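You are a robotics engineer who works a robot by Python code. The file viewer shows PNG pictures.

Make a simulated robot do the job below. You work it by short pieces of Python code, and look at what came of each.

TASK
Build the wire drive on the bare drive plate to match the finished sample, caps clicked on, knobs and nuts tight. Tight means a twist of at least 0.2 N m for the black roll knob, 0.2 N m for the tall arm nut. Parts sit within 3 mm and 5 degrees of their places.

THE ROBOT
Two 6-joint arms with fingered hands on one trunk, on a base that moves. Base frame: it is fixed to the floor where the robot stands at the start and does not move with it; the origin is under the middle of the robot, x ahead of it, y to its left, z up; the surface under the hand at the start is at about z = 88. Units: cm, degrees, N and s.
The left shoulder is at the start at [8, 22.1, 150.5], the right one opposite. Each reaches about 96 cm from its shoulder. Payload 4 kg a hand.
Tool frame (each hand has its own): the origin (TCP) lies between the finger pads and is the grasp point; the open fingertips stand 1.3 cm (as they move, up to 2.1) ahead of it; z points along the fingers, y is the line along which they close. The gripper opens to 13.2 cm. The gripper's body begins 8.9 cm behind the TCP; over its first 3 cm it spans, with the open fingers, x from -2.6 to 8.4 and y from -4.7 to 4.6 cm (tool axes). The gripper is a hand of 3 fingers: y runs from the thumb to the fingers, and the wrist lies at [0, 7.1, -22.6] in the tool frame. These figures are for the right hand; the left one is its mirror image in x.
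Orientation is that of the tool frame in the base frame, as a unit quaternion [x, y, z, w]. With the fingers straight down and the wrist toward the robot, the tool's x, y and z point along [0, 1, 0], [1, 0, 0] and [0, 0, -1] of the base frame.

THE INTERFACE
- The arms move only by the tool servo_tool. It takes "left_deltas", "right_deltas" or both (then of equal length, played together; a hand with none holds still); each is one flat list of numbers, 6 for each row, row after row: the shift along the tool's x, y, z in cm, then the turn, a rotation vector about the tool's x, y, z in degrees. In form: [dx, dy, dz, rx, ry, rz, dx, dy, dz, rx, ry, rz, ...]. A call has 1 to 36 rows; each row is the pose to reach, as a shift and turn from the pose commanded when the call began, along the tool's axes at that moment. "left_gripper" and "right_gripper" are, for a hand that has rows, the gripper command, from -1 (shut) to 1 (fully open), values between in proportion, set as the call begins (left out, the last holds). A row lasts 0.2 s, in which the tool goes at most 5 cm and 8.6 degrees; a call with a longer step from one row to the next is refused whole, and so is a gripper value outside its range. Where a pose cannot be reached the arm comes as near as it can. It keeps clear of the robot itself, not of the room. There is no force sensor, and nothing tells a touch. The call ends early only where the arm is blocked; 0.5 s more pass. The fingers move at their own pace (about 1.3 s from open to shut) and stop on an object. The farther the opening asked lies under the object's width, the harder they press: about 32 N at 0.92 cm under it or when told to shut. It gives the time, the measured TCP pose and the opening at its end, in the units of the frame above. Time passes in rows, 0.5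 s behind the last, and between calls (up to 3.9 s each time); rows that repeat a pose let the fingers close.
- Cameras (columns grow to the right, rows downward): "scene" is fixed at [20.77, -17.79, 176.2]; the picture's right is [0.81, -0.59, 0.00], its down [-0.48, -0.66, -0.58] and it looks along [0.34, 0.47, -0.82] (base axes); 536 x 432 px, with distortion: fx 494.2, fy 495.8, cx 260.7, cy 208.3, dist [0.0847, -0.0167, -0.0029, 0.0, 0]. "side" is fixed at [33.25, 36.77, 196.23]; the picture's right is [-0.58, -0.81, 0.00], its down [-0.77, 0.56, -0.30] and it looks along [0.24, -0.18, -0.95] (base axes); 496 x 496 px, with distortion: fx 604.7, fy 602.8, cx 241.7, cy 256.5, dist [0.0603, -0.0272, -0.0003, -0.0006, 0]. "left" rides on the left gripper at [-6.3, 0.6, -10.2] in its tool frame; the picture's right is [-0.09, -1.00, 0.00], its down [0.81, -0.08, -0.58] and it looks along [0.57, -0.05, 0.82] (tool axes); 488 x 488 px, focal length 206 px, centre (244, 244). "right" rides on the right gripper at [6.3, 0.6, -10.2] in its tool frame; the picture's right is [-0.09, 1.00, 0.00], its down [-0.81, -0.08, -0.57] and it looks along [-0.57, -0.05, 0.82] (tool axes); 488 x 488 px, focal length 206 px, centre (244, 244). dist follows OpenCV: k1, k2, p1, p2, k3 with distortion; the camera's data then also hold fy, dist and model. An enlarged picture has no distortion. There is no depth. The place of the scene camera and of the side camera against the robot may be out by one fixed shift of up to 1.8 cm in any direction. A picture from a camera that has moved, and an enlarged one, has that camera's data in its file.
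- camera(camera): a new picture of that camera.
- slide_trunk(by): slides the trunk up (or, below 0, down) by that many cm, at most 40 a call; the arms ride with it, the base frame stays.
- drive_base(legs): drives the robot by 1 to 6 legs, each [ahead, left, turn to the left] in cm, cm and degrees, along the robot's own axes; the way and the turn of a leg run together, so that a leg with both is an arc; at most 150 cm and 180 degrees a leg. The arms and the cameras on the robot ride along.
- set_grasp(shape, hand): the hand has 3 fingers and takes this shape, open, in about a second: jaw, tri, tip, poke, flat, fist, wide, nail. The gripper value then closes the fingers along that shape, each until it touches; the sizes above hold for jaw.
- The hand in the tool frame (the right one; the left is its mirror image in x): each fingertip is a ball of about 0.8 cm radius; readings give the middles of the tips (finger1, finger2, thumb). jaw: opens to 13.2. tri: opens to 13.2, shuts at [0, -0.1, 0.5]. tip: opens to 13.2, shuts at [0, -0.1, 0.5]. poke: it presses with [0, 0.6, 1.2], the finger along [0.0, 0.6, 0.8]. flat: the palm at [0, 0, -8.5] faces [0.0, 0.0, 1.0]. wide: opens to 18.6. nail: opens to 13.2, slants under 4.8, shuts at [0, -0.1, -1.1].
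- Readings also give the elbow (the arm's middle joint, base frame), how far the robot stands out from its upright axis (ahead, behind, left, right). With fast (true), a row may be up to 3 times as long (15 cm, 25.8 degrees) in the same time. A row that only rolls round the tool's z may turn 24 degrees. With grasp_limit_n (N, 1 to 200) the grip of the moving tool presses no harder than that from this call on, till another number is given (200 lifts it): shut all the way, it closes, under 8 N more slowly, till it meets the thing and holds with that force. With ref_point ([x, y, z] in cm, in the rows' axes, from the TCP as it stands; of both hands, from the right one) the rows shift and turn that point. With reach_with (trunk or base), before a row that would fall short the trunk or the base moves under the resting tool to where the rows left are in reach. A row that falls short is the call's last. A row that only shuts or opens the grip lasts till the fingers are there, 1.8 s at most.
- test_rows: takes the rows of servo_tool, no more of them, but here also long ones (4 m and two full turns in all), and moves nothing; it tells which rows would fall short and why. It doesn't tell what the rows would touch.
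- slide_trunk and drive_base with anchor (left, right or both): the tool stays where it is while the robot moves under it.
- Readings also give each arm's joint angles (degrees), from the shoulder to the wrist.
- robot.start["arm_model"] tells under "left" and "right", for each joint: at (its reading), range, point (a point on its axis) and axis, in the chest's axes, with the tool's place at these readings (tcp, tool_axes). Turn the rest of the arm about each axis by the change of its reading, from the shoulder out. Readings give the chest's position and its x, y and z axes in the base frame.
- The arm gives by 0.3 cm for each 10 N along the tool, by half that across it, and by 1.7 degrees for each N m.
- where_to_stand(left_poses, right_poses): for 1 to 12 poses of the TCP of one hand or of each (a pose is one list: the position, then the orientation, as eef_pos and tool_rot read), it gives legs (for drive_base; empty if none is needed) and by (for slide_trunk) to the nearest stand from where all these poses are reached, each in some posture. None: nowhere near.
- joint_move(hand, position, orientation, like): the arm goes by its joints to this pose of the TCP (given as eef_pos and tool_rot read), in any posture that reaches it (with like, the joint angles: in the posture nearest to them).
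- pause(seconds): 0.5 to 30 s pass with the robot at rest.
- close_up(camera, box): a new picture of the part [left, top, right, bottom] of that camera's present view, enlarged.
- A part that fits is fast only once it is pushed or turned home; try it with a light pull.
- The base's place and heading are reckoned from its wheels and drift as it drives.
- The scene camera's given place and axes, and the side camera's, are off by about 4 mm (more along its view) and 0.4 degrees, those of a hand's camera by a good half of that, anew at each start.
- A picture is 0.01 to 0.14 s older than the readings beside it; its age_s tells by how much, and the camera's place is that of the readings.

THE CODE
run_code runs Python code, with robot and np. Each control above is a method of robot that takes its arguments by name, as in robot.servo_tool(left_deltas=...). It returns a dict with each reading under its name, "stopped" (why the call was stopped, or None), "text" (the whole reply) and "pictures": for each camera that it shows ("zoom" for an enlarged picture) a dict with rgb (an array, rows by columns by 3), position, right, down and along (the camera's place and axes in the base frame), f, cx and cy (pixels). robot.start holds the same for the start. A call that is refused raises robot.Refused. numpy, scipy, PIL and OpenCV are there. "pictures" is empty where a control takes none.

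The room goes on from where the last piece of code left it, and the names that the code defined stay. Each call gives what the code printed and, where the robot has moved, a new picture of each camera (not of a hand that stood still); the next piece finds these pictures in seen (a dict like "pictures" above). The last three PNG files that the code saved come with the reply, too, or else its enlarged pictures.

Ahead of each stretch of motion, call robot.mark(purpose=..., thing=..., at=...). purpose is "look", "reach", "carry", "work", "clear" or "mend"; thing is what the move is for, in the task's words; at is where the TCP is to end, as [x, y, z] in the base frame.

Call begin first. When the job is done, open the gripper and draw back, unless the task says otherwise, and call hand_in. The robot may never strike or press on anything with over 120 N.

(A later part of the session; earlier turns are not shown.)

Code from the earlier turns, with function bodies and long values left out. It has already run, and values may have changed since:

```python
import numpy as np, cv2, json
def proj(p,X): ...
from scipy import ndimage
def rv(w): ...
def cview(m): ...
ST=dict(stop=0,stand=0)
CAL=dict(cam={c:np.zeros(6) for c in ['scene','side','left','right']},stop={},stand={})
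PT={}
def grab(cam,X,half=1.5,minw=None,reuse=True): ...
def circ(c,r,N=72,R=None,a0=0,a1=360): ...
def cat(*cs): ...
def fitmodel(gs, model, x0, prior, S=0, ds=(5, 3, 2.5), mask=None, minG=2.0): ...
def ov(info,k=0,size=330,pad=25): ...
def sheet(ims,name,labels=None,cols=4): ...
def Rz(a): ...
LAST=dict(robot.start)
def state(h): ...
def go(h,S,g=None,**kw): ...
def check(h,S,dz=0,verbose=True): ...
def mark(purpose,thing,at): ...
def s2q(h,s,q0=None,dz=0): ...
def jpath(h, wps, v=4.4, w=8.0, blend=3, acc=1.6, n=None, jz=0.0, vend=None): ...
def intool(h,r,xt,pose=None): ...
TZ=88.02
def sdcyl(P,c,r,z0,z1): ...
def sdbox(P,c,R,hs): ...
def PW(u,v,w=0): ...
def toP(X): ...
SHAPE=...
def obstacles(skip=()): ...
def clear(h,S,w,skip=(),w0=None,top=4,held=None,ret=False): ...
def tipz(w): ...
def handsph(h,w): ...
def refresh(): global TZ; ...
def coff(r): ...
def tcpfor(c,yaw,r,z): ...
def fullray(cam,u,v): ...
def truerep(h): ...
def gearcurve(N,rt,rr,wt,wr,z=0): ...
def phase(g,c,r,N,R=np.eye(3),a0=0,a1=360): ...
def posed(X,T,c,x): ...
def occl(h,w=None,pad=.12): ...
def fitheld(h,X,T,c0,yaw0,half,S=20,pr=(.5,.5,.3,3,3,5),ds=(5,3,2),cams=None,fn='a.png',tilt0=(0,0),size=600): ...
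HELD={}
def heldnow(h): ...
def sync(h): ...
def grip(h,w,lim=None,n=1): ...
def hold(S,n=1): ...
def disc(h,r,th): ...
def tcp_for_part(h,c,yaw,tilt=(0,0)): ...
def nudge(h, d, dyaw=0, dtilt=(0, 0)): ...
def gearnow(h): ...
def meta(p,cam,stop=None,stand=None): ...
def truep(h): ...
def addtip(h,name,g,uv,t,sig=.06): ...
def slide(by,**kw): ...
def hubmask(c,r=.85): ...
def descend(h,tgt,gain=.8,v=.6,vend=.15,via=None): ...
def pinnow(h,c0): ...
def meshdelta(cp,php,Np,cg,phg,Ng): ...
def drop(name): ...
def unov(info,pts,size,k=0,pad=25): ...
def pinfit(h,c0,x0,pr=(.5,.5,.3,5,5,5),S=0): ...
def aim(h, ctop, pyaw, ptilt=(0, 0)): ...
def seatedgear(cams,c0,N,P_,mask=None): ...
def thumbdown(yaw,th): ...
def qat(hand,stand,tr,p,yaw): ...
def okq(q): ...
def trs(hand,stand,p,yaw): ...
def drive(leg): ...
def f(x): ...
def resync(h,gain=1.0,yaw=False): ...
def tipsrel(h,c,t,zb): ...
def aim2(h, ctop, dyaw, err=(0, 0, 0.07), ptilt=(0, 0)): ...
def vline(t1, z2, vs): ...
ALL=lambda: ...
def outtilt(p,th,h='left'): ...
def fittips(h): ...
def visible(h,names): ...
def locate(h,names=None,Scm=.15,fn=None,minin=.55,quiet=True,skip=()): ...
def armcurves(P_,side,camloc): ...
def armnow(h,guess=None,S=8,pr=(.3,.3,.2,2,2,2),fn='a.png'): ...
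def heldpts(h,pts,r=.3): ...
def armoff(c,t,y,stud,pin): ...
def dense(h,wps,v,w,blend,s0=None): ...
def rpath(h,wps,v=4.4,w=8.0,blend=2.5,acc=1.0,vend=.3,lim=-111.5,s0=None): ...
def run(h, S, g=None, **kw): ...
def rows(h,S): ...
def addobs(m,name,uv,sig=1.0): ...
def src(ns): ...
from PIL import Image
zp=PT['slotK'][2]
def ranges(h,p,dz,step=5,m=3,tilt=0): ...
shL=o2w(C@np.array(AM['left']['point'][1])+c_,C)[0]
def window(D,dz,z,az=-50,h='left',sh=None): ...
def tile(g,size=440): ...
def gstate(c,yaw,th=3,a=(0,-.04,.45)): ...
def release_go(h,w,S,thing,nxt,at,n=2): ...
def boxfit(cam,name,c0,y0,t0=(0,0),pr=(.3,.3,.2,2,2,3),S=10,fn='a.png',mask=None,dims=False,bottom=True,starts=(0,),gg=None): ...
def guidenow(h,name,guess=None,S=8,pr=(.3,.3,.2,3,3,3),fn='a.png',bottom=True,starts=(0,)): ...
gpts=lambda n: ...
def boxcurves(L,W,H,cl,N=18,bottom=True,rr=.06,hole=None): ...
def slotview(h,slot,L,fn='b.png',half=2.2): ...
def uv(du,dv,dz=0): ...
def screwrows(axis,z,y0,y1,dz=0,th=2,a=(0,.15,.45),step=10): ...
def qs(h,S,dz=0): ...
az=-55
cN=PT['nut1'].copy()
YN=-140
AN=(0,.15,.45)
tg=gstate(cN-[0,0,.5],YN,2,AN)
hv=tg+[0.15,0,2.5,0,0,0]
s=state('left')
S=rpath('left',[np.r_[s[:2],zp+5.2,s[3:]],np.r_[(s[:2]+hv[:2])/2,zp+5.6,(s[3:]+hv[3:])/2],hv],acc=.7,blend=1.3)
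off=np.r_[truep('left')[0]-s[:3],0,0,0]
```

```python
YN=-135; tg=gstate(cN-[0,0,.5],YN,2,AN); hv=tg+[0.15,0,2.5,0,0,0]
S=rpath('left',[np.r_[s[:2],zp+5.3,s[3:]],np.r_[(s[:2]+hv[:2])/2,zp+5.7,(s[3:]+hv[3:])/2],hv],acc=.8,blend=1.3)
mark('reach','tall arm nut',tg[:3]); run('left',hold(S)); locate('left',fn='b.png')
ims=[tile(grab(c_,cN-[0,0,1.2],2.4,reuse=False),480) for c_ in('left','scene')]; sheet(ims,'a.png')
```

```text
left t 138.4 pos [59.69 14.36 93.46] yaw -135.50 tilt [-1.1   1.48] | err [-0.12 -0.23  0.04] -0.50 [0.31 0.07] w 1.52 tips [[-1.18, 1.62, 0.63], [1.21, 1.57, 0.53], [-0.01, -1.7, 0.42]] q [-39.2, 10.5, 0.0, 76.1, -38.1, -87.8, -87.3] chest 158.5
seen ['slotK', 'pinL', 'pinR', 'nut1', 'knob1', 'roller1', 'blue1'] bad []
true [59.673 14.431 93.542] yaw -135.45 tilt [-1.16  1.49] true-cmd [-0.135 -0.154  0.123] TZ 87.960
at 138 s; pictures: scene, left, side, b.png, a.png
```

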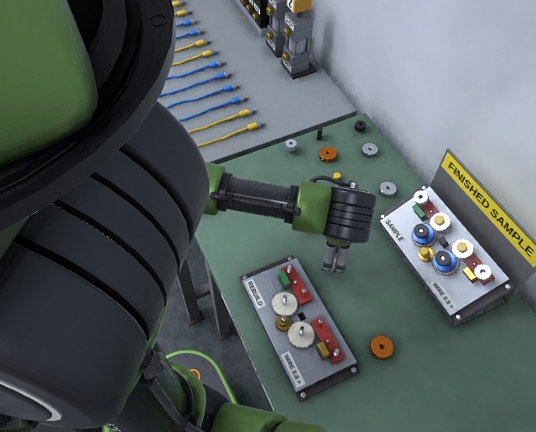

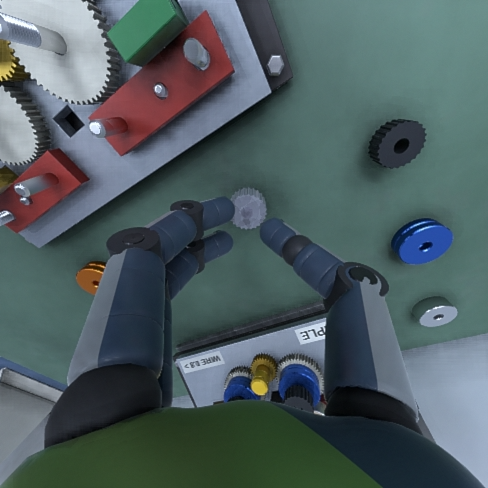

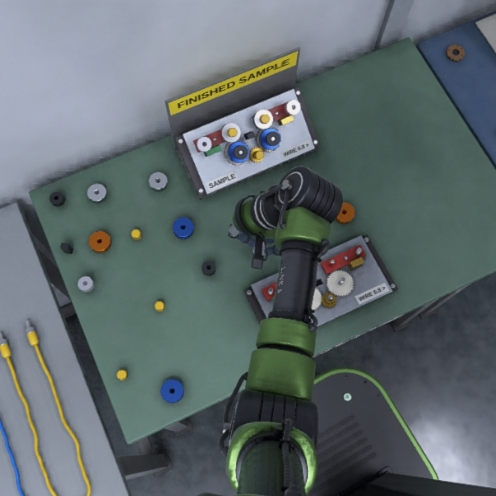

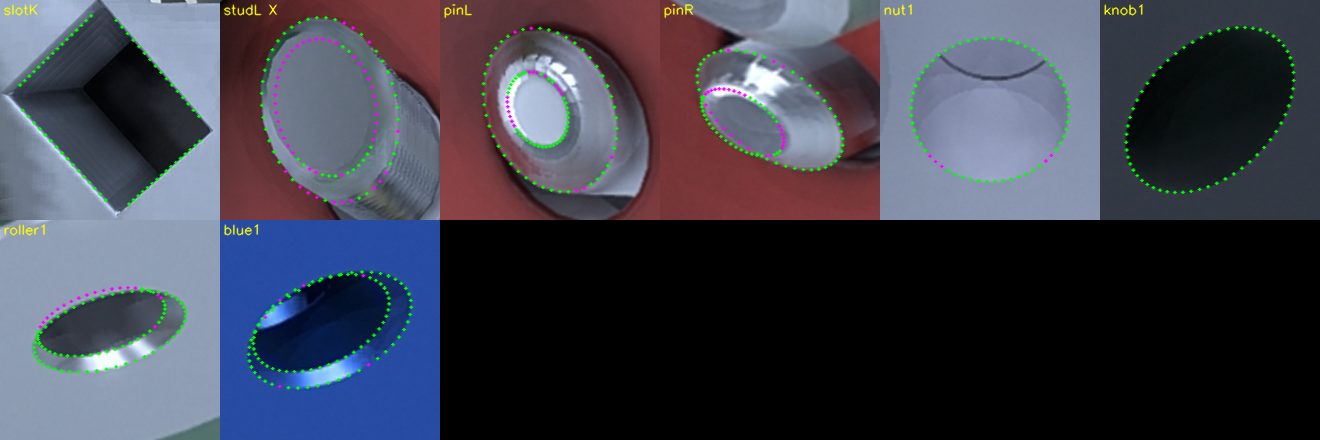

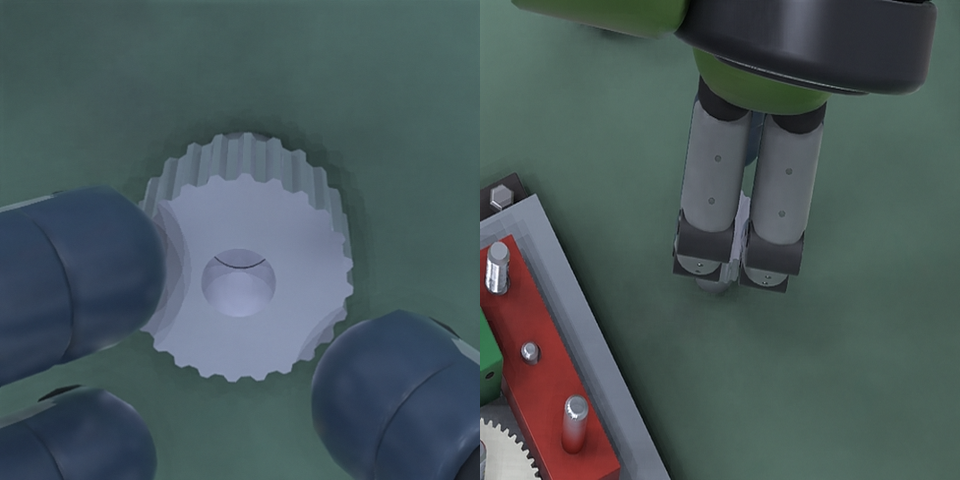

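```python
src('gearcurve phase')
def knurl(ro,ri,ft,fb,z,n=24,sel=None):
    # tooth-top and groove-bottom arcs as short tangential segments; ft, fb are their widths as a share of the pitch
    X=[];T_=[]
    for k in range(n):
        for r,a0,f in((ro,0,ft),(ri,.5,fb)):
            for d in(-.25,.25):
                a=2*np.pi*(k+a0+d*f)/n
                if sel is None or sel(a,r==ro): X.append([r*np.cos(a),r*np.sin(a),z]); T_.append([-np.sin(a),np.cos(a),0])
        for sg in(-1,1):
            a1=2*np.pi*(k+sg*ft/2)/n; a2=2*np.pi*(k+sg*(.5-fb/2))/n; p1=ro*np.array([np.cos(a1),np.sin(a1),0]); p2=ri*np.array([np.cos(a2),np.sin(a2),0])
            if sel is None or sel((a1+a2)/2,False): X.append((p1+p2)/2+[0,0,z]); T_.append((p2-p1)/np.linalg.norm(p2-p1))
    return np.array(X),np.array(T_)
def kphase(g,c,t,r,n=24,mask=None):
    v=cview(g); Rp=rv(np.radians(np.r_[t,0])); a=np.radians(np.arange(0,360,1.)); X=c+(np.c_[r*np.cos(a),r*np.sin(a),0*a])@Rp.T; u=proj(v,X)
    im=np.asarray(g['rgb']).astype('float32'); val=np.stack([cv2.remap(im[...,k],u[:,:1].astype('float32'),u[:,1:].astype('float32'),cv2.INTER_LINEAR)[:,0] for k in range(3)],1)
    u2=proj(v,c+(X-c)*.85); ref=np.stack([cv2.remap(im[...,k],u2[:,:1].astype('float32'),u2[:,1:].astype('float32'),cv2.INTER_LINEAR)[:,0] for k in range(3)],1)
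    d=-np.linalg.norm(val-ref,axis=1); ok=np.ones(360,bool) if mask is None else mask(g,v,X); d=d-ndimage.uniform_filter1d(d,15,mode='wrap')
    z=(d*ok*np.exp(1j*n*a)).sum(); return np.degrees(np.angle(z))/n,abs(z)/max(1,ok.sum())
g=grab('left',cN-[0,0,.6],2.0,reuse=False); cN=PT['nut1'].copy()
for n_ in(20,22,24,26,28): print(n_,kphase(g,cN,(0,0),1.3,n_,occl('left')))
ph=kphase(g,cN,(0,0),1.3,24,occl('left'))[0]
cl=cview(g)['position']-cN; az=np.arctan2(cl[1],cl[0])-np.radians(ph)
def nutcurves(P_,az,hh=None):
    ro,ri,ft,fb,h,rb=P_; A=np.degrees(az)
    return cat(knurl(ro,ri,ft,fb,0),circ([0,0,0],rb,36),knurl(ro,ri,ft,fb,-h,sel=lambda a,top:np.cos(a-az)>.45),circ([0,0,-h],rb,12,a0=A+140,a1=A+220))
f=lambda x:posed(*nutcurves(x[6:],az),cN,x[:6])
x,info=fitmodel([g],f,[0,0,0,0,0,ph,1.35,1.26,.35,.3,1.5,.423],[.1,.1,.002,.01,.01,2,.05,.05,.05,.05,.1,.02],0,(5,3,2,2),mask=occl('left'))
print(x.round(3),info['inl']); sheet([ov(info,0,900)],'a.png')
```

```text
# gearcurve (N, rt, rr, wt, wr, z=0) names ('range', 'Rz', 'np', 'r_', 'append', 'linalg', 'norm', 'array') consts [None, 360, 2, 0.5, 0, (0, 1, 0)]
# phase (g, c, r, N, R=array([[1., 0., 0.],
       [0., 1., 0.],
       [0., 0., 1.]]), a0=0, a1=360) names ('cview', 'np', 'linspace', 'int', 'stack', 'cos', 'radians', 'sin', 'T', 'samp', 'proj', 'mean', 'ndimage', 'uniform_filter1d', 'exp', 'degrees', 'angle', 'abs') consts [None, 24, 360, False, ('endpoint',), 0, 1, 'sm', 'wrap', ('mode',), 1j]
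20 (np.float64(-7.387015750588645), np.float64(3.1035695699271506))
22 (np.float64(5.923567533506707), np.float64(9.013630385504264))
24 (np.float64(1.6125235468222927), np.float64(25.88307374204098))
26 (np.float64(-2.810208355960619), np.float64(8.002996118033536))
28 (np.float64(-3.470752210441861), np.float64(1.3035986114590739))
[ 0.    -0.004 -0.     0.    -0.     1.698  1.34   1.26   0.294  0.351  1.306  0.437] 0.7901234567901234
at 138 s; pictures: a.png
```

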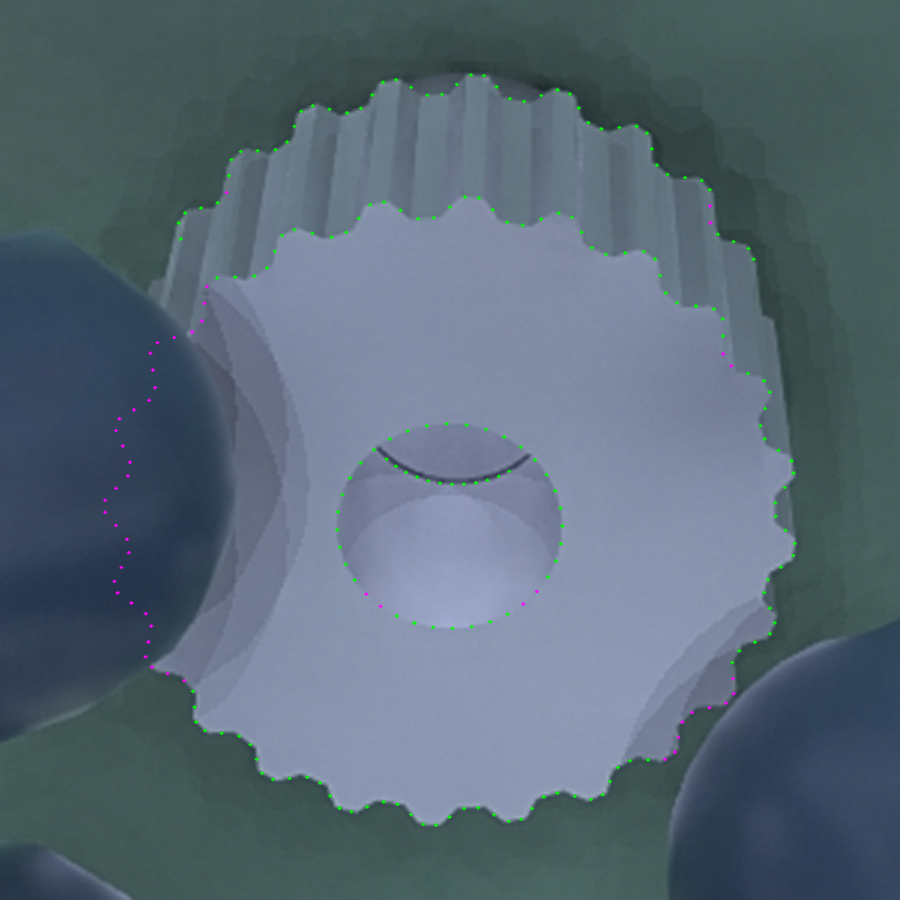

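```python
NUTP=x[6:].copy(); phN=x[5]
def knurlfit(h,c0,t0,P_,pr=(.3,.3,.2,2,2,2),S=8,fn='a.png',cam=None,y0=None):
    cam=cam or h; g=grab(cam,c0-[0,0,.6],2.1,reuse=False); m=occl(h,pad=-.05)
    xh,ih=fitmodel([g],lambda x:circ(c0+[x[0],x[1],0],P_[5]),[0,0],[1,1],25,mask=m); c1=c0+[xh[0],xh[1],0]
    if ih['inl']<.5: c1=c0
    ph=kphase(g,c1,t0,1.3,24,m)[0]
    if y0 is not None: ph=y0+(ph-y0+7.5)%15-7.5
    cl=cview(g)['position']-c1; az=np.arctan2(cl[1],cl[0])-np.radians(ph); X,T_=nutcurves(P_,az)
    x,info=fitmodel([g],lambda x:posed(X,T_,c1,x),[0,0,0,t0[0],t0[1],ph],pr,0,(5,3,2,2),mask=m)
    if fn: sheet([ov(info,0,800)],fn)
    return c1+x[:3],x[3:5],x[5],info
def nutnow(h,guess=None,P_=None,H=3.0,on=None,**kw):
    c0,t0,y0=heldnow(h) if guess is None else guess
    c,t,y,info=knurlfit(h,c0,t0,NUTP if P_ is None else P_,y0=y0,**kw)
    p,R=truep(h); Rp=rv(np.radians(np.r_[t,0]))@Rz(y); HELD[h]=(R.T@(c-p),R.T@Rp); b=c+Rp@[0,0,-H]
    print('top',c.round(3),'w %.3f'%toP(c)[2],'tilt',t.round(2),'yaw %.2f (exp %.2f)'%(y,y0),'inl %.2f'%info['inl'],'in tool',HELD[h][0].round(3),'' if on is None else 'bottom-%s %s'%(on,(b-PT[on]).round(3)))
    tipsrel(h,c,t,0)
    return c,t,y,info
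tg=gstate(cN-[0,0,.48],YN,2,AN); S=descend('left',tg,gain=.9,v=.8,via=state('left')[2]-.7); print(S.round(2)); clear('left',S,4.1)
go('left',hold(S[:1],1) if False else S,4.1); grip('left',0,12,n=6); drop('nut1'); locate('left')
c,t,y,i=nutnow('left',(cN,np.zeros(2),phN),pr=(.3,.3,.02,2,2,2))
```

```text
[[  59.8    14.64   93.16 -135.     -1.42    1.41]
 [  59.78   14.72   92.61 -135.     -1.42    1.41]
 [  59.78   14.72   92.02 -135.     -1.42    1.41]
 [  59.78   14.72   91.55 -135.     -1.42    1.41]
 [  59.78   14.72   91.2  -135.     -1.42    1.41]
 [  59.78   14.72   90.95 -135.     -1.42    1.41]
 [  59.78   14.72   90.83 -135.     -1.42    1.41]]
clear [(0.63, 'nut1', (4, 14)), (1.5, 'table', (6, 44)), (2.16, 'plate', (6, 28)), (3.42, 'arm1', (6, 24))]
left t 140.2 pos [59.6  14.62 90.98] yaw -135.50 tilt [-1.15  1.38] | err [-0.18 -0.11  0.15] -0.50 [ 0.27 -0.04] w 4.02 tips [[-1.19, 2.85, 0.61], [1.21, 2.9, 0.48], [-0.04, -3.02, 0.4]] q [-39.2, 10.9, 0.0, 71.1, -38.3, -84.2, -84.6] chest 158.5
left t 142.5 pos [59.58 14.62 90.97] yaw -135.50 tilt [-1.15  1.38] | err [-0.2  -0.11  0.14] -0.50 [ 0.27 -0.04] w 1.73 tips [[-1.2, 1.38, 0.46], [1.23, 1.63, 0.53], [0.04, -1.7, 0.5]] q [-39.2, 10.9, 0.0, 71.1, -38.3, -84.2, -84.5] chest 158.5
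seen ['slotK', 'studL', 'pinL', 'knob1', 'roller1', 'blue1'] bad []
true [59.491 14.674 90.984] yaw -135.50 tilt [-1.2   1.43] true-cmd [-0.285 -0.049  0.156] TZ 87.960
top [59.479 14.37  91.043] w 1.493 tilt [ 1.03 -1.31] yaw 4.21 (exp 1.70) inl 0.76 in tool [ 0.208  0.224 -0.052] 
tips r,z over bottom [(1.84, -0.43), (1.76, -0.5), (1.89, -0.67)]
at 143 s; pictures: scene, left, side, a.png
```

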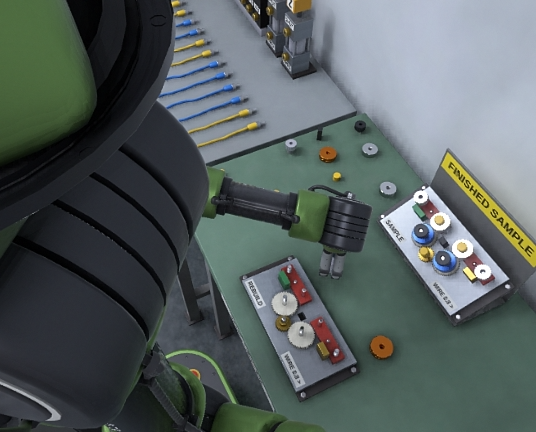

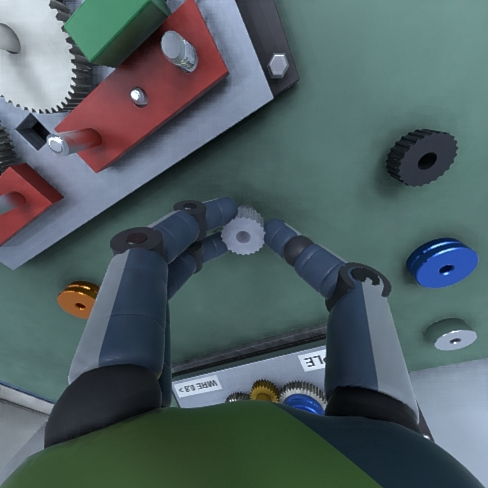

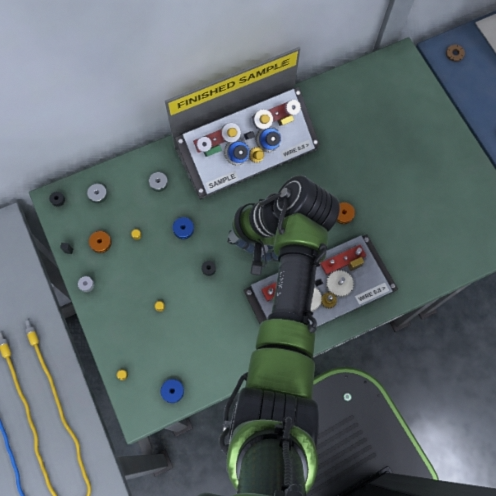

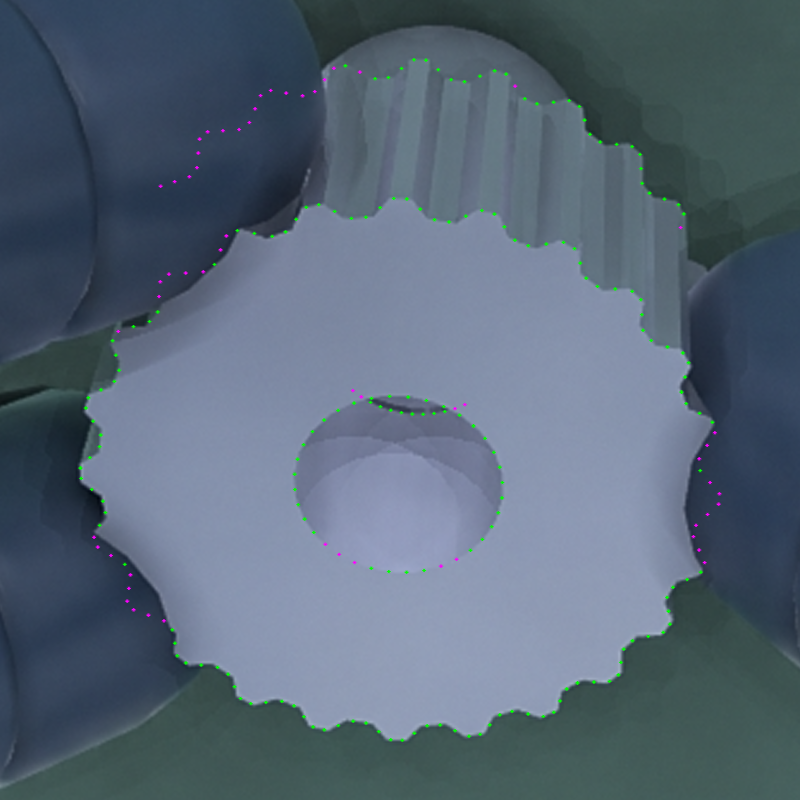

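```python
t1=aim2('left',PT['studR']+[0,0,3.0+.35],-106-state('left')[3],err=(-.2,0,.1)); print(t1.round(2))
npts=[[0,0,z] for z in(-2.3,-1.5)]
s=state('left'); S=rpath('left',[np.r_[s[:2],s[2]+3.0,s[3:]],np.r_[53.5,3,t1[2]+.3,(s[3:]*.3+t1[3:]*.7)],np.r_[t1[:2],t1[2]+.25,t1[3:]],t1],acc=.8,blend=1.6,lim=-113.3)
print(S.round(2)); check('left',S); r=clear('left',S,1.8,held=heldpts('left',[[.4*np.cos(a),.4*np.sin(a),-2.6] for a in range(6)],.4))
mark('carry','tall arm nut',np.r_[t1[:2],zp+4.5])
```

```text
[  48.5     0.5    95.58 -106.5    -3.28    1.32]
[[  59.78   14.72   91.37 -135.     -1.42    1.42]
 [  59.77   14.71   92.67 -134.97   -1.42    1.42]
 [  59.15   13.55   94.03 -133.01   -1.55    1.41]
 [  57.87   11.16   94.45 -128.93   -1.81    1.39]
 [  56.58    8.75   94.87 -124.83   -2.08    1.38]
 [  55.42    6.58   95.25 -121.15   -2.32    1.37]
 [  54.39    4.66   95.58 -117.88   -2.54    1.36]
 [  53.28    3.12   95.82 -114.92   -2.73    1.35]
 [  51.92    2.21   95.86 -112.35   -2.9     1.34]
 [  50.7     1.6    95.85 -110.26   -3.03    1.33]
 [  49.73    1.12   95.84 -108.6    -3.14    1.32]
 [  49.01    0.76   95.83 -107.37   -3.22    1.32]
 [  48.54    0.52   95.81 -106.57   -3.28    1.32]
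 [  48.5     0.5    95.58 -106.5    -3.28    1.32]]
rows 14 ikerr 0.01 margin 3.7 qmin [ -57.   11.    0.   61.  -38. -111.  -86.] qmax [-38.  24.   0.  75. -25. -84. -46.] qend [ -57.   24.    0.   61.  -25. -111.  -46.]
clear [(0.25, 'studR', (13, 55)), (0.47, 'table', (0, 57)), (1.22, 'brass', (13, 55)), (2.08, 'arm2', (13, 53))]
at 143 s; pictures: none, as the robot has not moved
```

```python
run('left',hold(S)); locate('left'); c,t,y,i=nutnow('left',on='studR')
Image.fromarray(tile(grab('scene',PT['studR']+[0,0,1],3,reuse=False),700)).save('b.png')
```

```text
left t 146.0 pos [48.28  0.55 95.58] yaw -106.52 tilt [-2.91  1.37] | err [-0.23  0.04  0.01] -0.02 [0.37 0.06] w 1.73 tips [[-1.2, 1.38, 0.46], [1.23, 1.63, 0.53], [0.04, -1.7, 0.5]] q [-57.7, 23.4, 0.0, 61.4, -25.3, -111.9, -46.0] chest 158.57
seen ['slotK', 'shaftL', 'shaftR', 'shaftP', 'pinL', 'pinR', 'blue1', 'orange1'] bad []
true [48.222  0.536 95.635] yaw -106.68 tilt [-2.93  1.33] true-cmd [-0.284  0.033  0.059] TZ 87.959
top [48.353  0.263 95.714] w 6.165 tilt [0.3  0.03] yaw 33.11 (exp 33.02) inl 0.79 in tool [ 0.203  0.228 -0.068] bottom-studR [-0.087  0.046  0.326]
tips r,z over bottom [(1.84, -0.45), (1.76, -0.52), (1.9, -0.68)]
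at 146 s; pictures: scene, left, side, a.png, b.png
```

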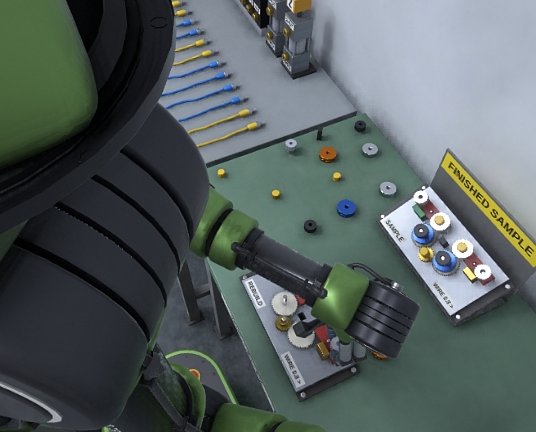

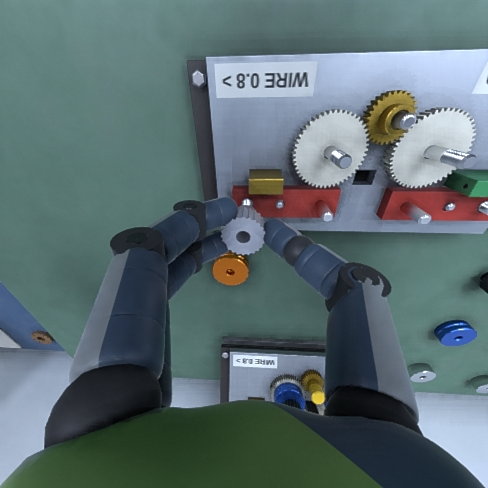

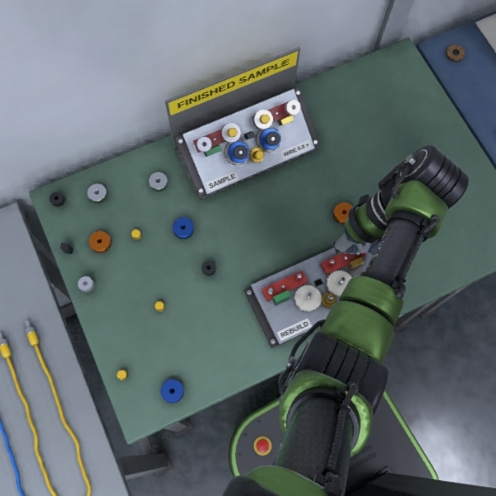

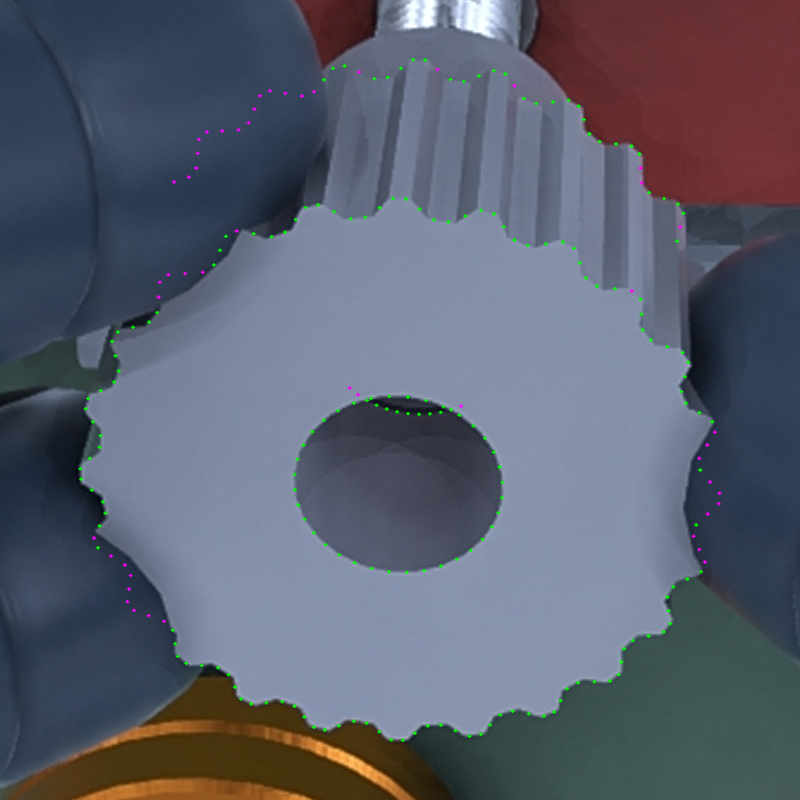

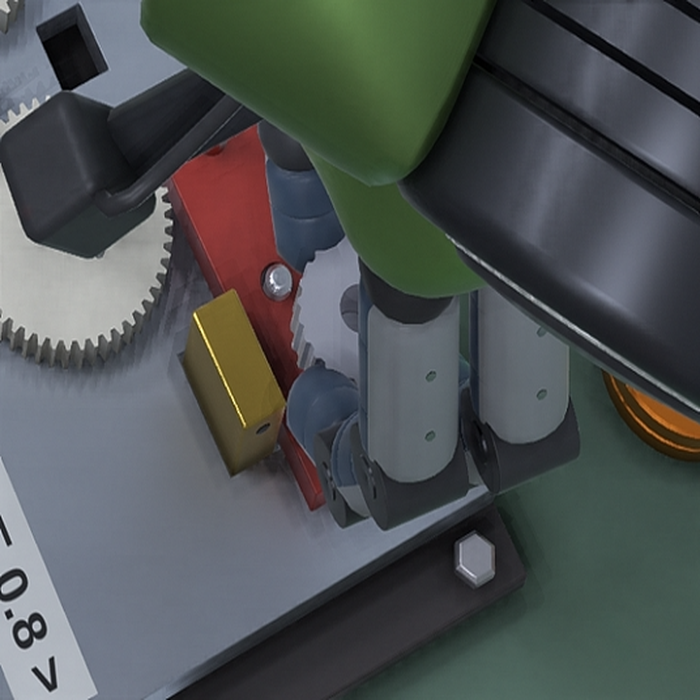

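```python
t1=nudge('left',[.1,-.05,-.1]); S=np.vstack([t1,vline(t1,t1[2]-.7,[.15,.2,.2])]); print(S[:,2].round(2))
go('left',hold(S)); locate('left'); c,t,y,i=nutnow('left',on='studR')
```

```text
[95.48 95.33 95.13 94.93 94.81 94.78]
left t 147.4 pos [48.5   0.4  94.82] yaw -106.51 tilt [-2.92  1.37] | err [-0.11 -0.06  0.05] -0.02 [0.37 0.06] w 1.73 tips [[-1.2, 1.38, 0.46], [1.23, 1.63, 0.53], [0.04, -1.7, 0.5]] q [-57.6, 24.0, 0.0, 59.2, -25.1, -110.3, -45.3] chest 158.57
seen ['slotK', 'shaftR', 'shaftP', 'pinL', 'pinR', 'blue1', 'orange1'] bad []
true [48.364  0.457 94.861] yaw -106.68 tilt [-2.92  1.37] true-cmd [-0.242 -0.001  0.085] TZ 87.958
top [48.498  0.187 94.941] w 5.392 tilt [0.33 0.08] yaw 33.12 (exp 33.11) inl 0.79 in tool [ 0.205  0.224 -0.069] bottom-studR [ 0.054 -0.028 -0.448]
tips r,z over bottom [(1.84, -0.45), (1.77, -0.52), (1.89, -0.68)]
at 147 s; pictures: scene, left, side, a.png
```

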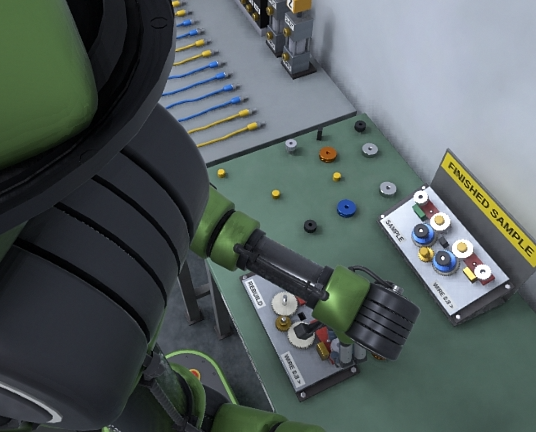

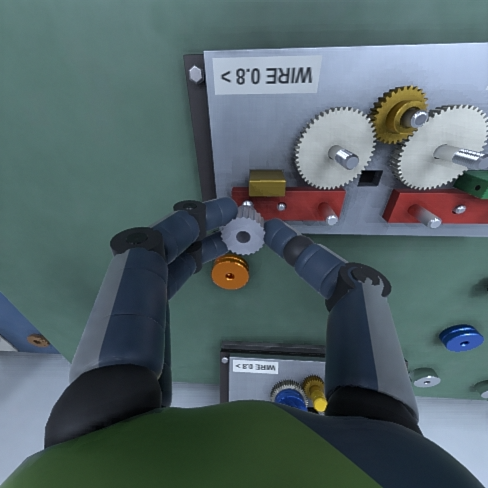

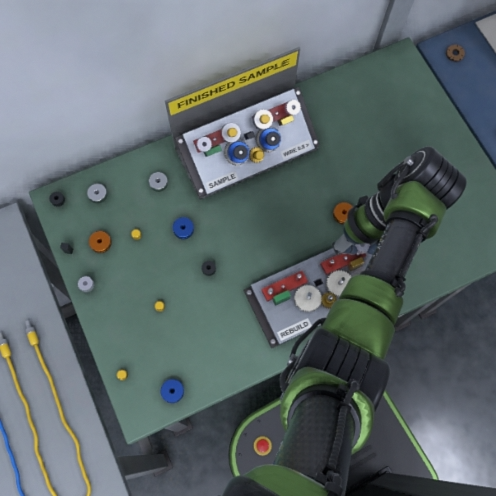

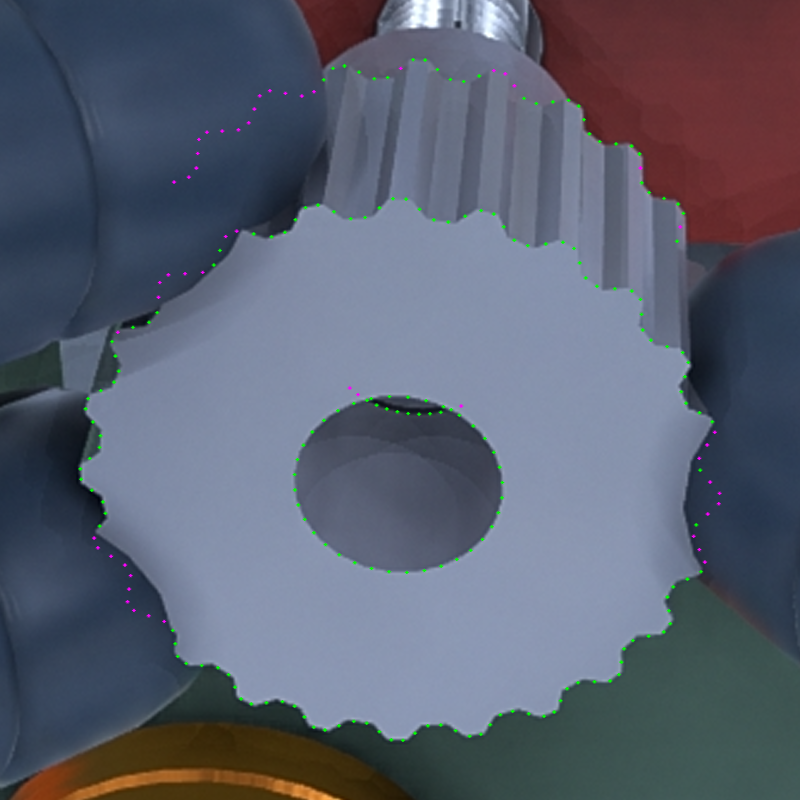

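```python
t1=nudge('left',[-.02,.01,0]); S=vline(t1,t1[2]-.65,[.2,.2]); print(S[:,2].round(2))
go('left',hold(S)); locate('left'); c,t,y,i=nutnow('left',on='studR',fn=None)
```

```text
[94.58 94.38 94.24 94.13]
left t 148.5 pos [48.45  0.45 94.18] yaw -106.51 tilt [-3.03  1.39] | err [-0.14 -0.01  0.06] -0.02 [0.25 0.07] w 1.73 tips [[-1.2, 1.38, 0.46], [1.23, 1.63, 0.53], [0.04, -1.7, 0.5]] q [-57.5, 24.3, 0.0, 57.5, -24.9, -109.0, -44.8] chest 158.57
seen ['slotK', 'shaftR', 'shaftP', 'pinL', 'pinR', 'blue1', 'orange1'] bad []
true [48.41   0.487 94.204] yaw -106.71 tilt [-2.96  1.35] true-cmd [-0.174  0.019  0.078] TZ 87.958
top [48.554  0.225 94.282] w 4.734 tilt [0.39 1.25] yaw 33.04 (exp 33.10) inl 0.78 in tool [ 0.212  0.214 -0.068] bottom-studR [ 0.048  0.013 -1.107]
tips r,z over bottom [(1.84, -0.48), (1.77, -0.5), (1.89, -0.68)]
at 149 s; pictures: scene, left, side, 777_zoom.png, 778_zoom.png, 779_zoom.png
```

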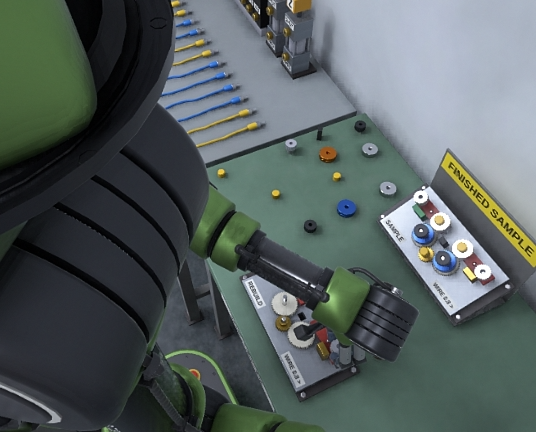

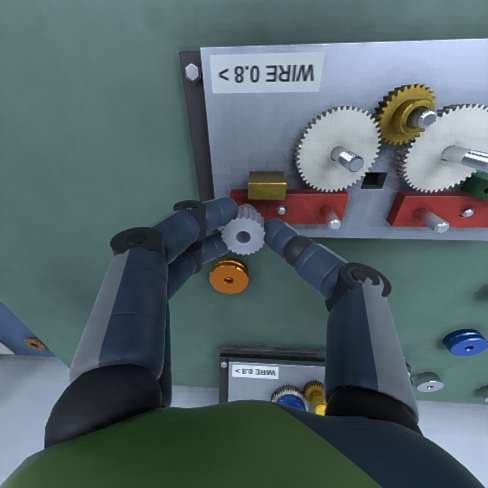

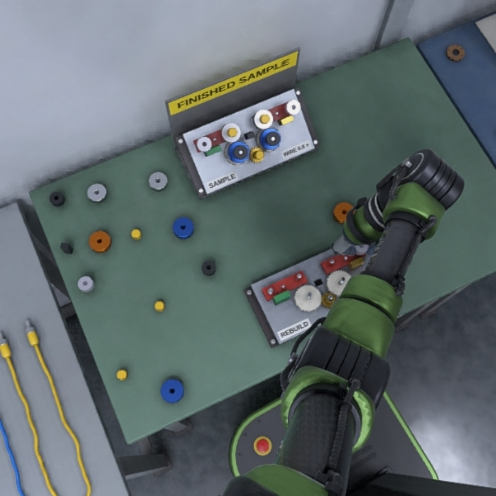

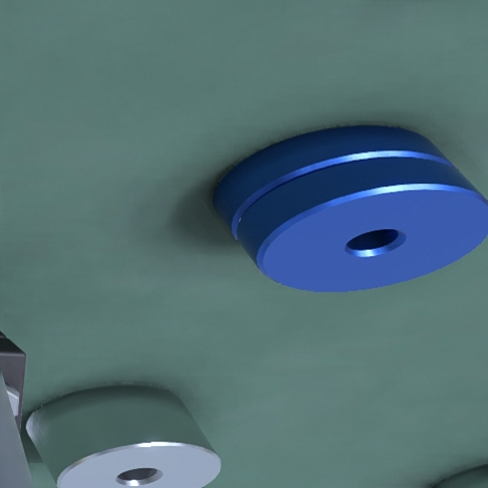

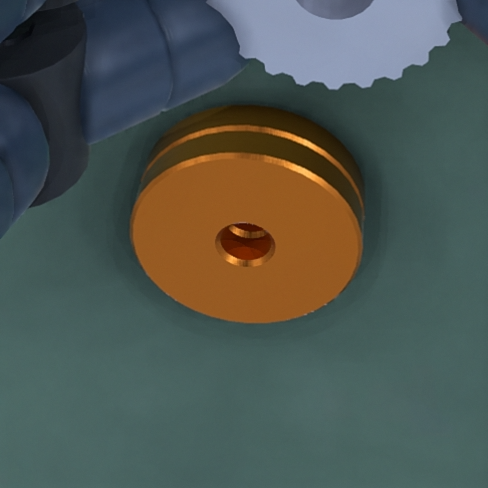

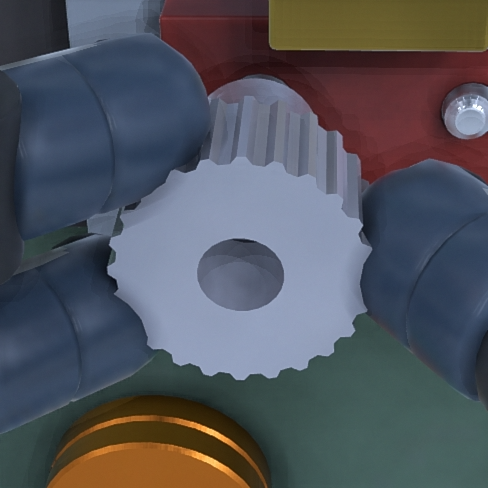

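```python
t1=nudge('left',[-.07,0,0]); S=vline(t1,t1[2]-.7,[.2,.2]); print(S[:,2].round(2))
go('left',hold(S)); locate('left'); c,t,y,i=nutnow('left',on='studR')
```

```text
[93.93 93.73 93.56 93.44 93.43]
left t 149.8 pos [48.32  0.42 93.75] yaw -106.74 tilt [-2.95  1.15] | err [-0.2  -0.04  0.33] -0.25 [ 0.34 -0.16] w 1.79 tips [[-1.2, 1.38, 0.46], [1.19, 1.58, 0.44], [0.04, -1.7, 0.5]] q [-57.6, 24.5, 0.0, 56.6, -24.8, -108.4, -44.3] chest 158.51
seen ['slotK', 'shaftR', 'pinL', 'pinR', 'blue1', 'orange1'] bad []
true [48.289  0.451 93.871] yaw -106.68 tilt [-3.   1.2] true-cmd [-0.225 -0.016  0.444] TZ 87.958
top [48.436  0.234 94.075] w 4.526 tilt [ 0.1  -0.11] yaw 33.12 (exp 33.07) inl 0.87 in tool [ 0.202  0.177 -0.196] bottom-studR [ 0.002  0.007 -1.314]
tips r,z over bottom [(1.87, -0.58), (1.74, -0.56), (1.84, -0.8)]
at 150 s; pictures: scene, left, side, a.png
```

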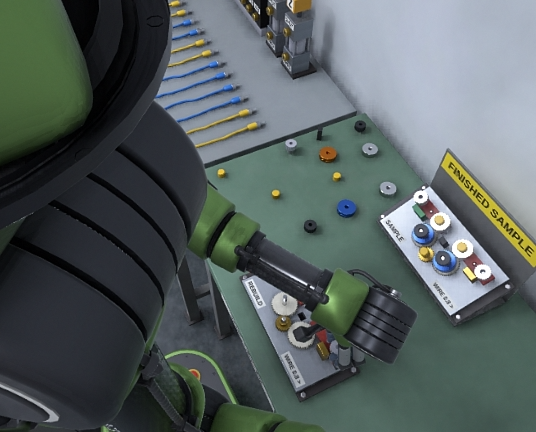

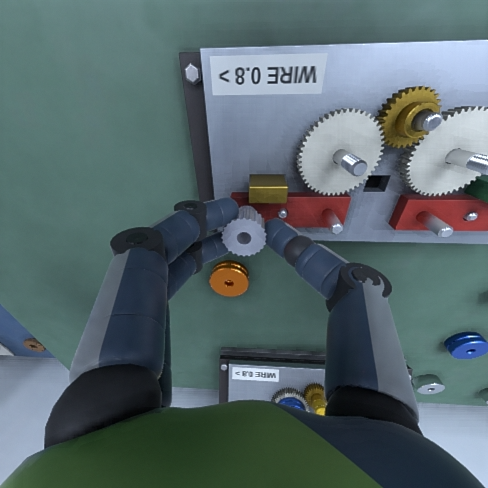

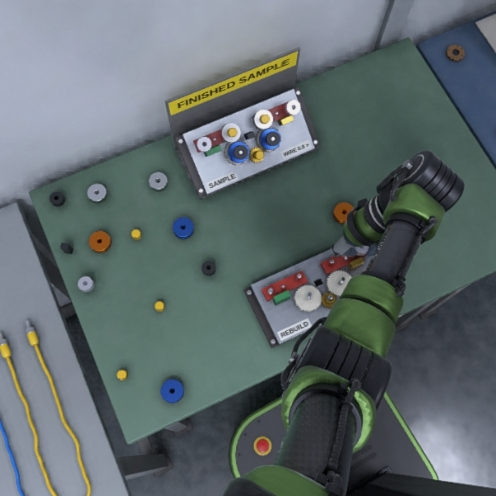

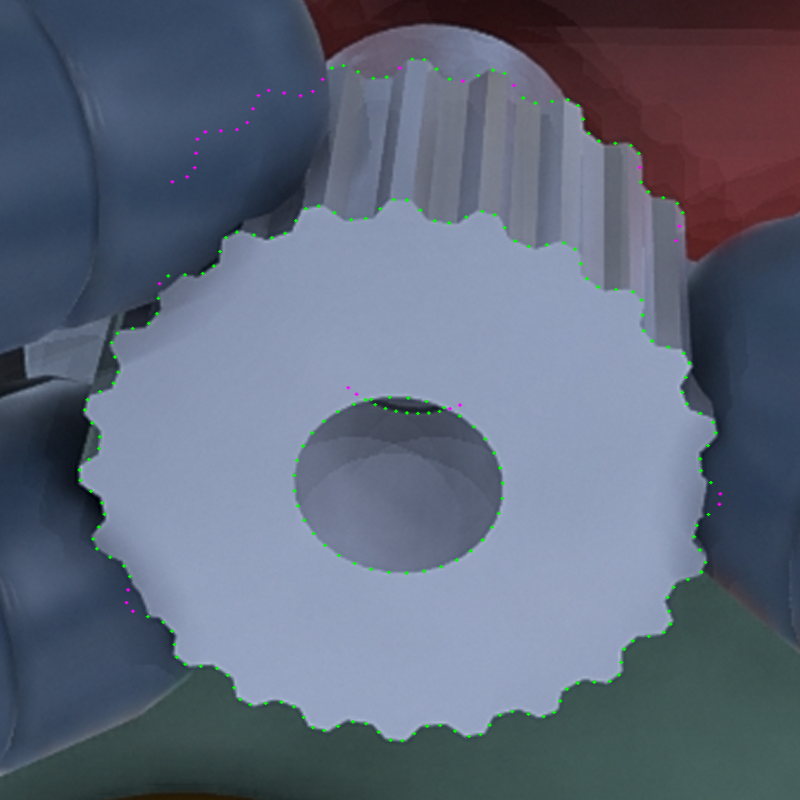

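```python
def turnrows(s,c,dy,dz=0,wmax=14,acc=5,dz0=0,dxy=(0,0)):
    # rigid turn of commanded state s about the upright axis through c
    n=2
    while True:
        v=np.minimum(wmax,acc*np.minimum(np.arange(1,n+1),np.arange(n,0,-1)))
        if v.sum()>=abs(dy): break
        n+=1
    f=np.cumsum(v)/v.sum(); out=[]
    for k,a in enumerate(f):
        R=Rz(dy*a)[:2,:2]; out.append(np.r_[c[:2]+R@(s[:2]-c[:2])+a*np.array(dxy),s[2]+dz*a+dz0*min(1,(k+1)/2),s[3]+dy*a,R@s[4:]])
    return np.array(out)
s=state('left'); off=truep('left')[0]-s[:3]; cax=PT['studR']-off
S=turnrows(s,cax,-229-s[3],dz=-.05,dz0=.1); print(S.round(2)); check('left',S); clear('left',S+np.r_[off[:2],.3,0,0,0],1.8,skip=('studR',))
mark('work','tall arm nut',S[-1,:3]); run('left',hold(S)); locate('left'); c,t,y,i=nutnow('left',on='studR')
```

```text
[[  48.53    0.48   93.47 -111.28   -3.16    1.59]
 [  48.57    0.5    93.52 -120.85   -2.86    2.09]
 [  48.63    0.51   93.52 -134.25   -2.29    2.7 ]
 [  48.7     0.51   93.51 -147.65   -1.61    3.15]
 [  48.76    0.5    93.5  -161.05   -0.83    3.44]
 [  48.81    0.47   93.5  -174.45   -0.01    3.54]
 [  48.86    0.43   93.49 -187.85    0.81    3.45]
 [  48.9     0.38   93.49 -201.25    1.58    3.16]
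 [  48.92    0.32   93.48 -214.64    2.28    2.71]
 [  48.93    0.28   93.48 -224.21    2.69    2.29]
 [  48.93    0.26   93.48 -229.      2.88    2.06]]
rows 11 ikerr 0.01 margin 7.0 qmin [ -59.    8.    0.   56.  -36. -106. -165.] qmax [-54.  24.   0.  79.  -9. -52. -49.] qend [ -54.    8.    0.   79.   -9.  -52. -165.]
clear [(0.73, 'brass', (10, 14)), (1.54, 'pinR', (0, 44)), (1.67, 'arm2', (0, 39)), (2.67, 'shaftR', (9, 24))]
left t 152.5 pos [48.67  0.17 93.79] yaw -229.06 tilt [3.25 1.84] | err [-0.26 -0.08  0.32] -0.06 [ 0.37 -0.22] w 1.81 tips [[-1.2, 1.38, 0.46], [1.17, 1.72, 0.4], [0.0, -1.73, 0.36]] q [-54.7, 7.9, 0.0, 80.1, -10.1, -52.7, -164.1] chest 158.5
seen ['slotK', 'shaftR', 'shaftP', 'pinR', 'orange1'] bad []
true [48.744  0.216 93.828] yaw -228.97 tilt [3.24 1.79] true-cmd [-0.189 -0.039  0.352] TZ 87.960
top [48.453  0.232 94.037] w 4.487 tilt [-0.06  0.14] yaw -87.64 (exp -89.19) inl 0.85 in tool [ 0.205  0.216 -0.199] bottom-studR [ 0.006 -0.003 -1.354]
tips r,z over bottom [(1.86, -0.56), (1.81, -0.52), (1.92, -0.68)]
at 153 s; pictures: scene, left, side, a.png
```

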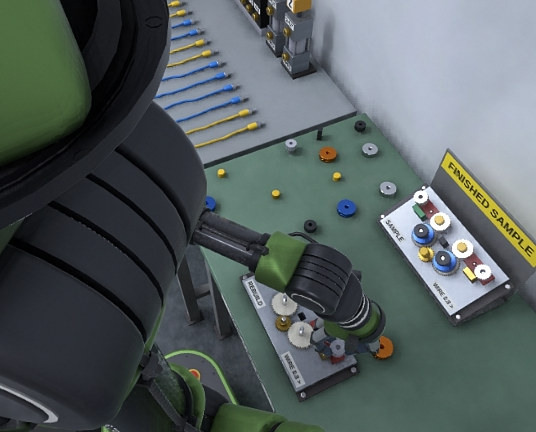

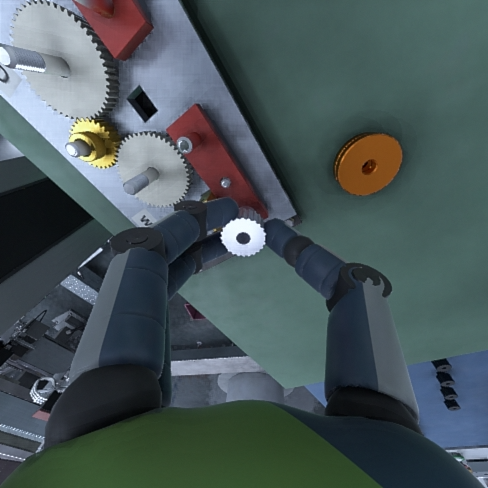

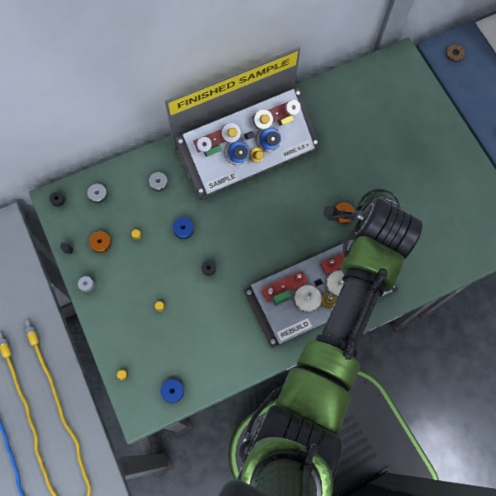

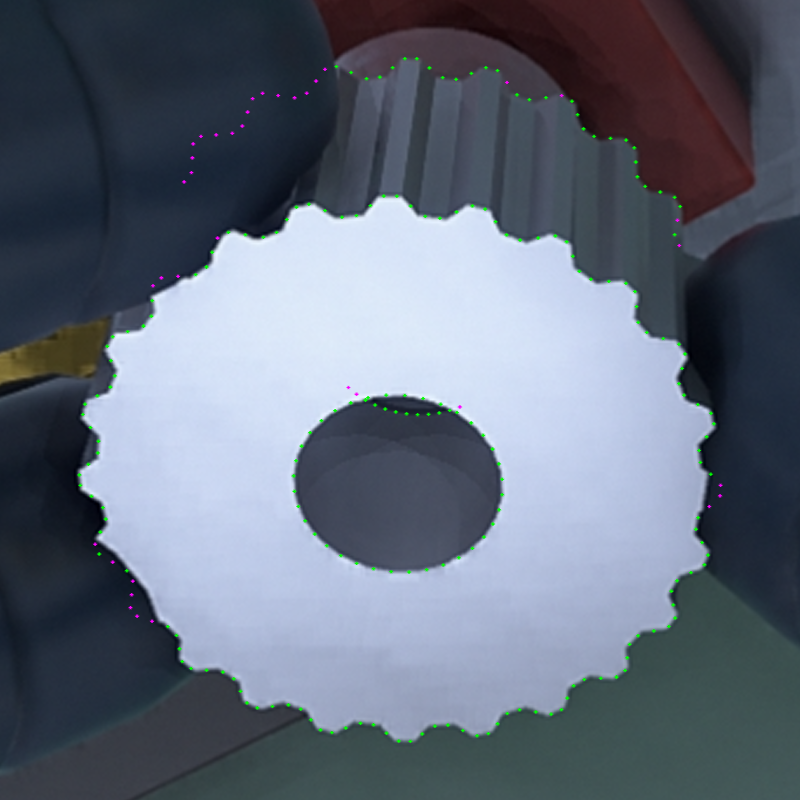

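```python
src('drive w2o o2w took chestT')
print(ST,{k:(v if k!='stop' else len(v)) for k,v in CAL.items()})
print({k:v for k,v in LAST.items() if 'base' in k or 'stand' in k or 'odom' in k}); print(LAST.keys())
for cam,b in(('side',[60,300,256,496]),('scene',[40,120,300,432])):
    p=robot.close_up(camera=cam,box=b)['pictures']['zoom']; im=np.asarray(p['rgb']).astype('float32'); im=(255*(im/255)**.6).astype('uint8'); Image.fromarray(im).resize((im.shape[1]*2,im.shape[0]*2),Image.LANCZOS).save(cam+'_v.png')
```

```text
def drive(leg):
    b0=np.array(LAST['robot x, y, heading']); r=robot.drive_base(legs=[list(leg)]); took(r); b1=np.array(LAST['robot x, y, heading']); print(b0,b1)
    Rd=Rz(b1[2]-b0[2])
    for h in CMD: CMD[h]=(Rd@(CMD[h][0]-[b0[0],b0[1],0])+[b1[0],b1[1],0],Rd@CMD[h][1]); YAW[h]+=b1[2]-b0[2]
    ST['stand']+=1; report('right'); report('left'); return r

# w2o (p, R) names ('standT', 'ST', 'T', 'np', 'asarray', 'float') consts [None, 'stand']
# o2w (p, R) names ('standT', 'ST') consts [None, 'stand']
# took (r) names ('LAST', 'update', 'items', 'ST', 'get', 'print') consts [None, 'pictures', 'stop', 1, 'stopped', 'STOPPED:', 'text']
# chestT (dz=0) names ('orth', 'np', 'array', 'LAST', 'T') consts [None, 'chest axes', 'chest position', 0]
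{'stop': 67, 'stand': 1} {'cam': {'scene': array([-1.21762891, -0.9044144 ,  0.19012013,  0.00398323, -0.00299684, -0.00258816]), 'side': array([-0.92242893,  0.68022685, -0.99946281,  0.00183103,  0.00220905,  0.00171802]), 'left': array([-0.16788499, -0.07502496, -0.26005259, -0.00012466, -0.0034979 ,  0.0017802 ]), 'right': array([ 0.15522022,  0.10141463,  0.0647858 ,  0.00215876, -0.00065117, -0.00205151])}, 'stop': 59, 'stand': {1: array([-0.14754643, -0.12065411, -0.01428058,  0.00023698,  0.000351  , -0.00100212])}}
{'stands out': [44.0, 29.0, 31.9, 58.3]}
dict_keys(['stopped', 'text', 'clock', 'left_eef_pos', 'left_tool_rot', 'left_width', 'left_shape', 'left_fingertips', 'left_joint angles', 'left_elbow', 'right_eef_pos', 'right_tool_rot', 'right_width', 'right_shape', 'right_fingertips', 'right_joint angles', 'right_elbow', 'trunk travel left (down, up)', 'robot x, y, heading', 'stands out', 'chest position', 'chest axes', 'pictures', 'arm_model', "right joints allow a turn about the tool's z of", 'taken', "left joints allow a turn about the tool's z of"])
at 153 s; pictures: side_v.png, scene_v.png
```

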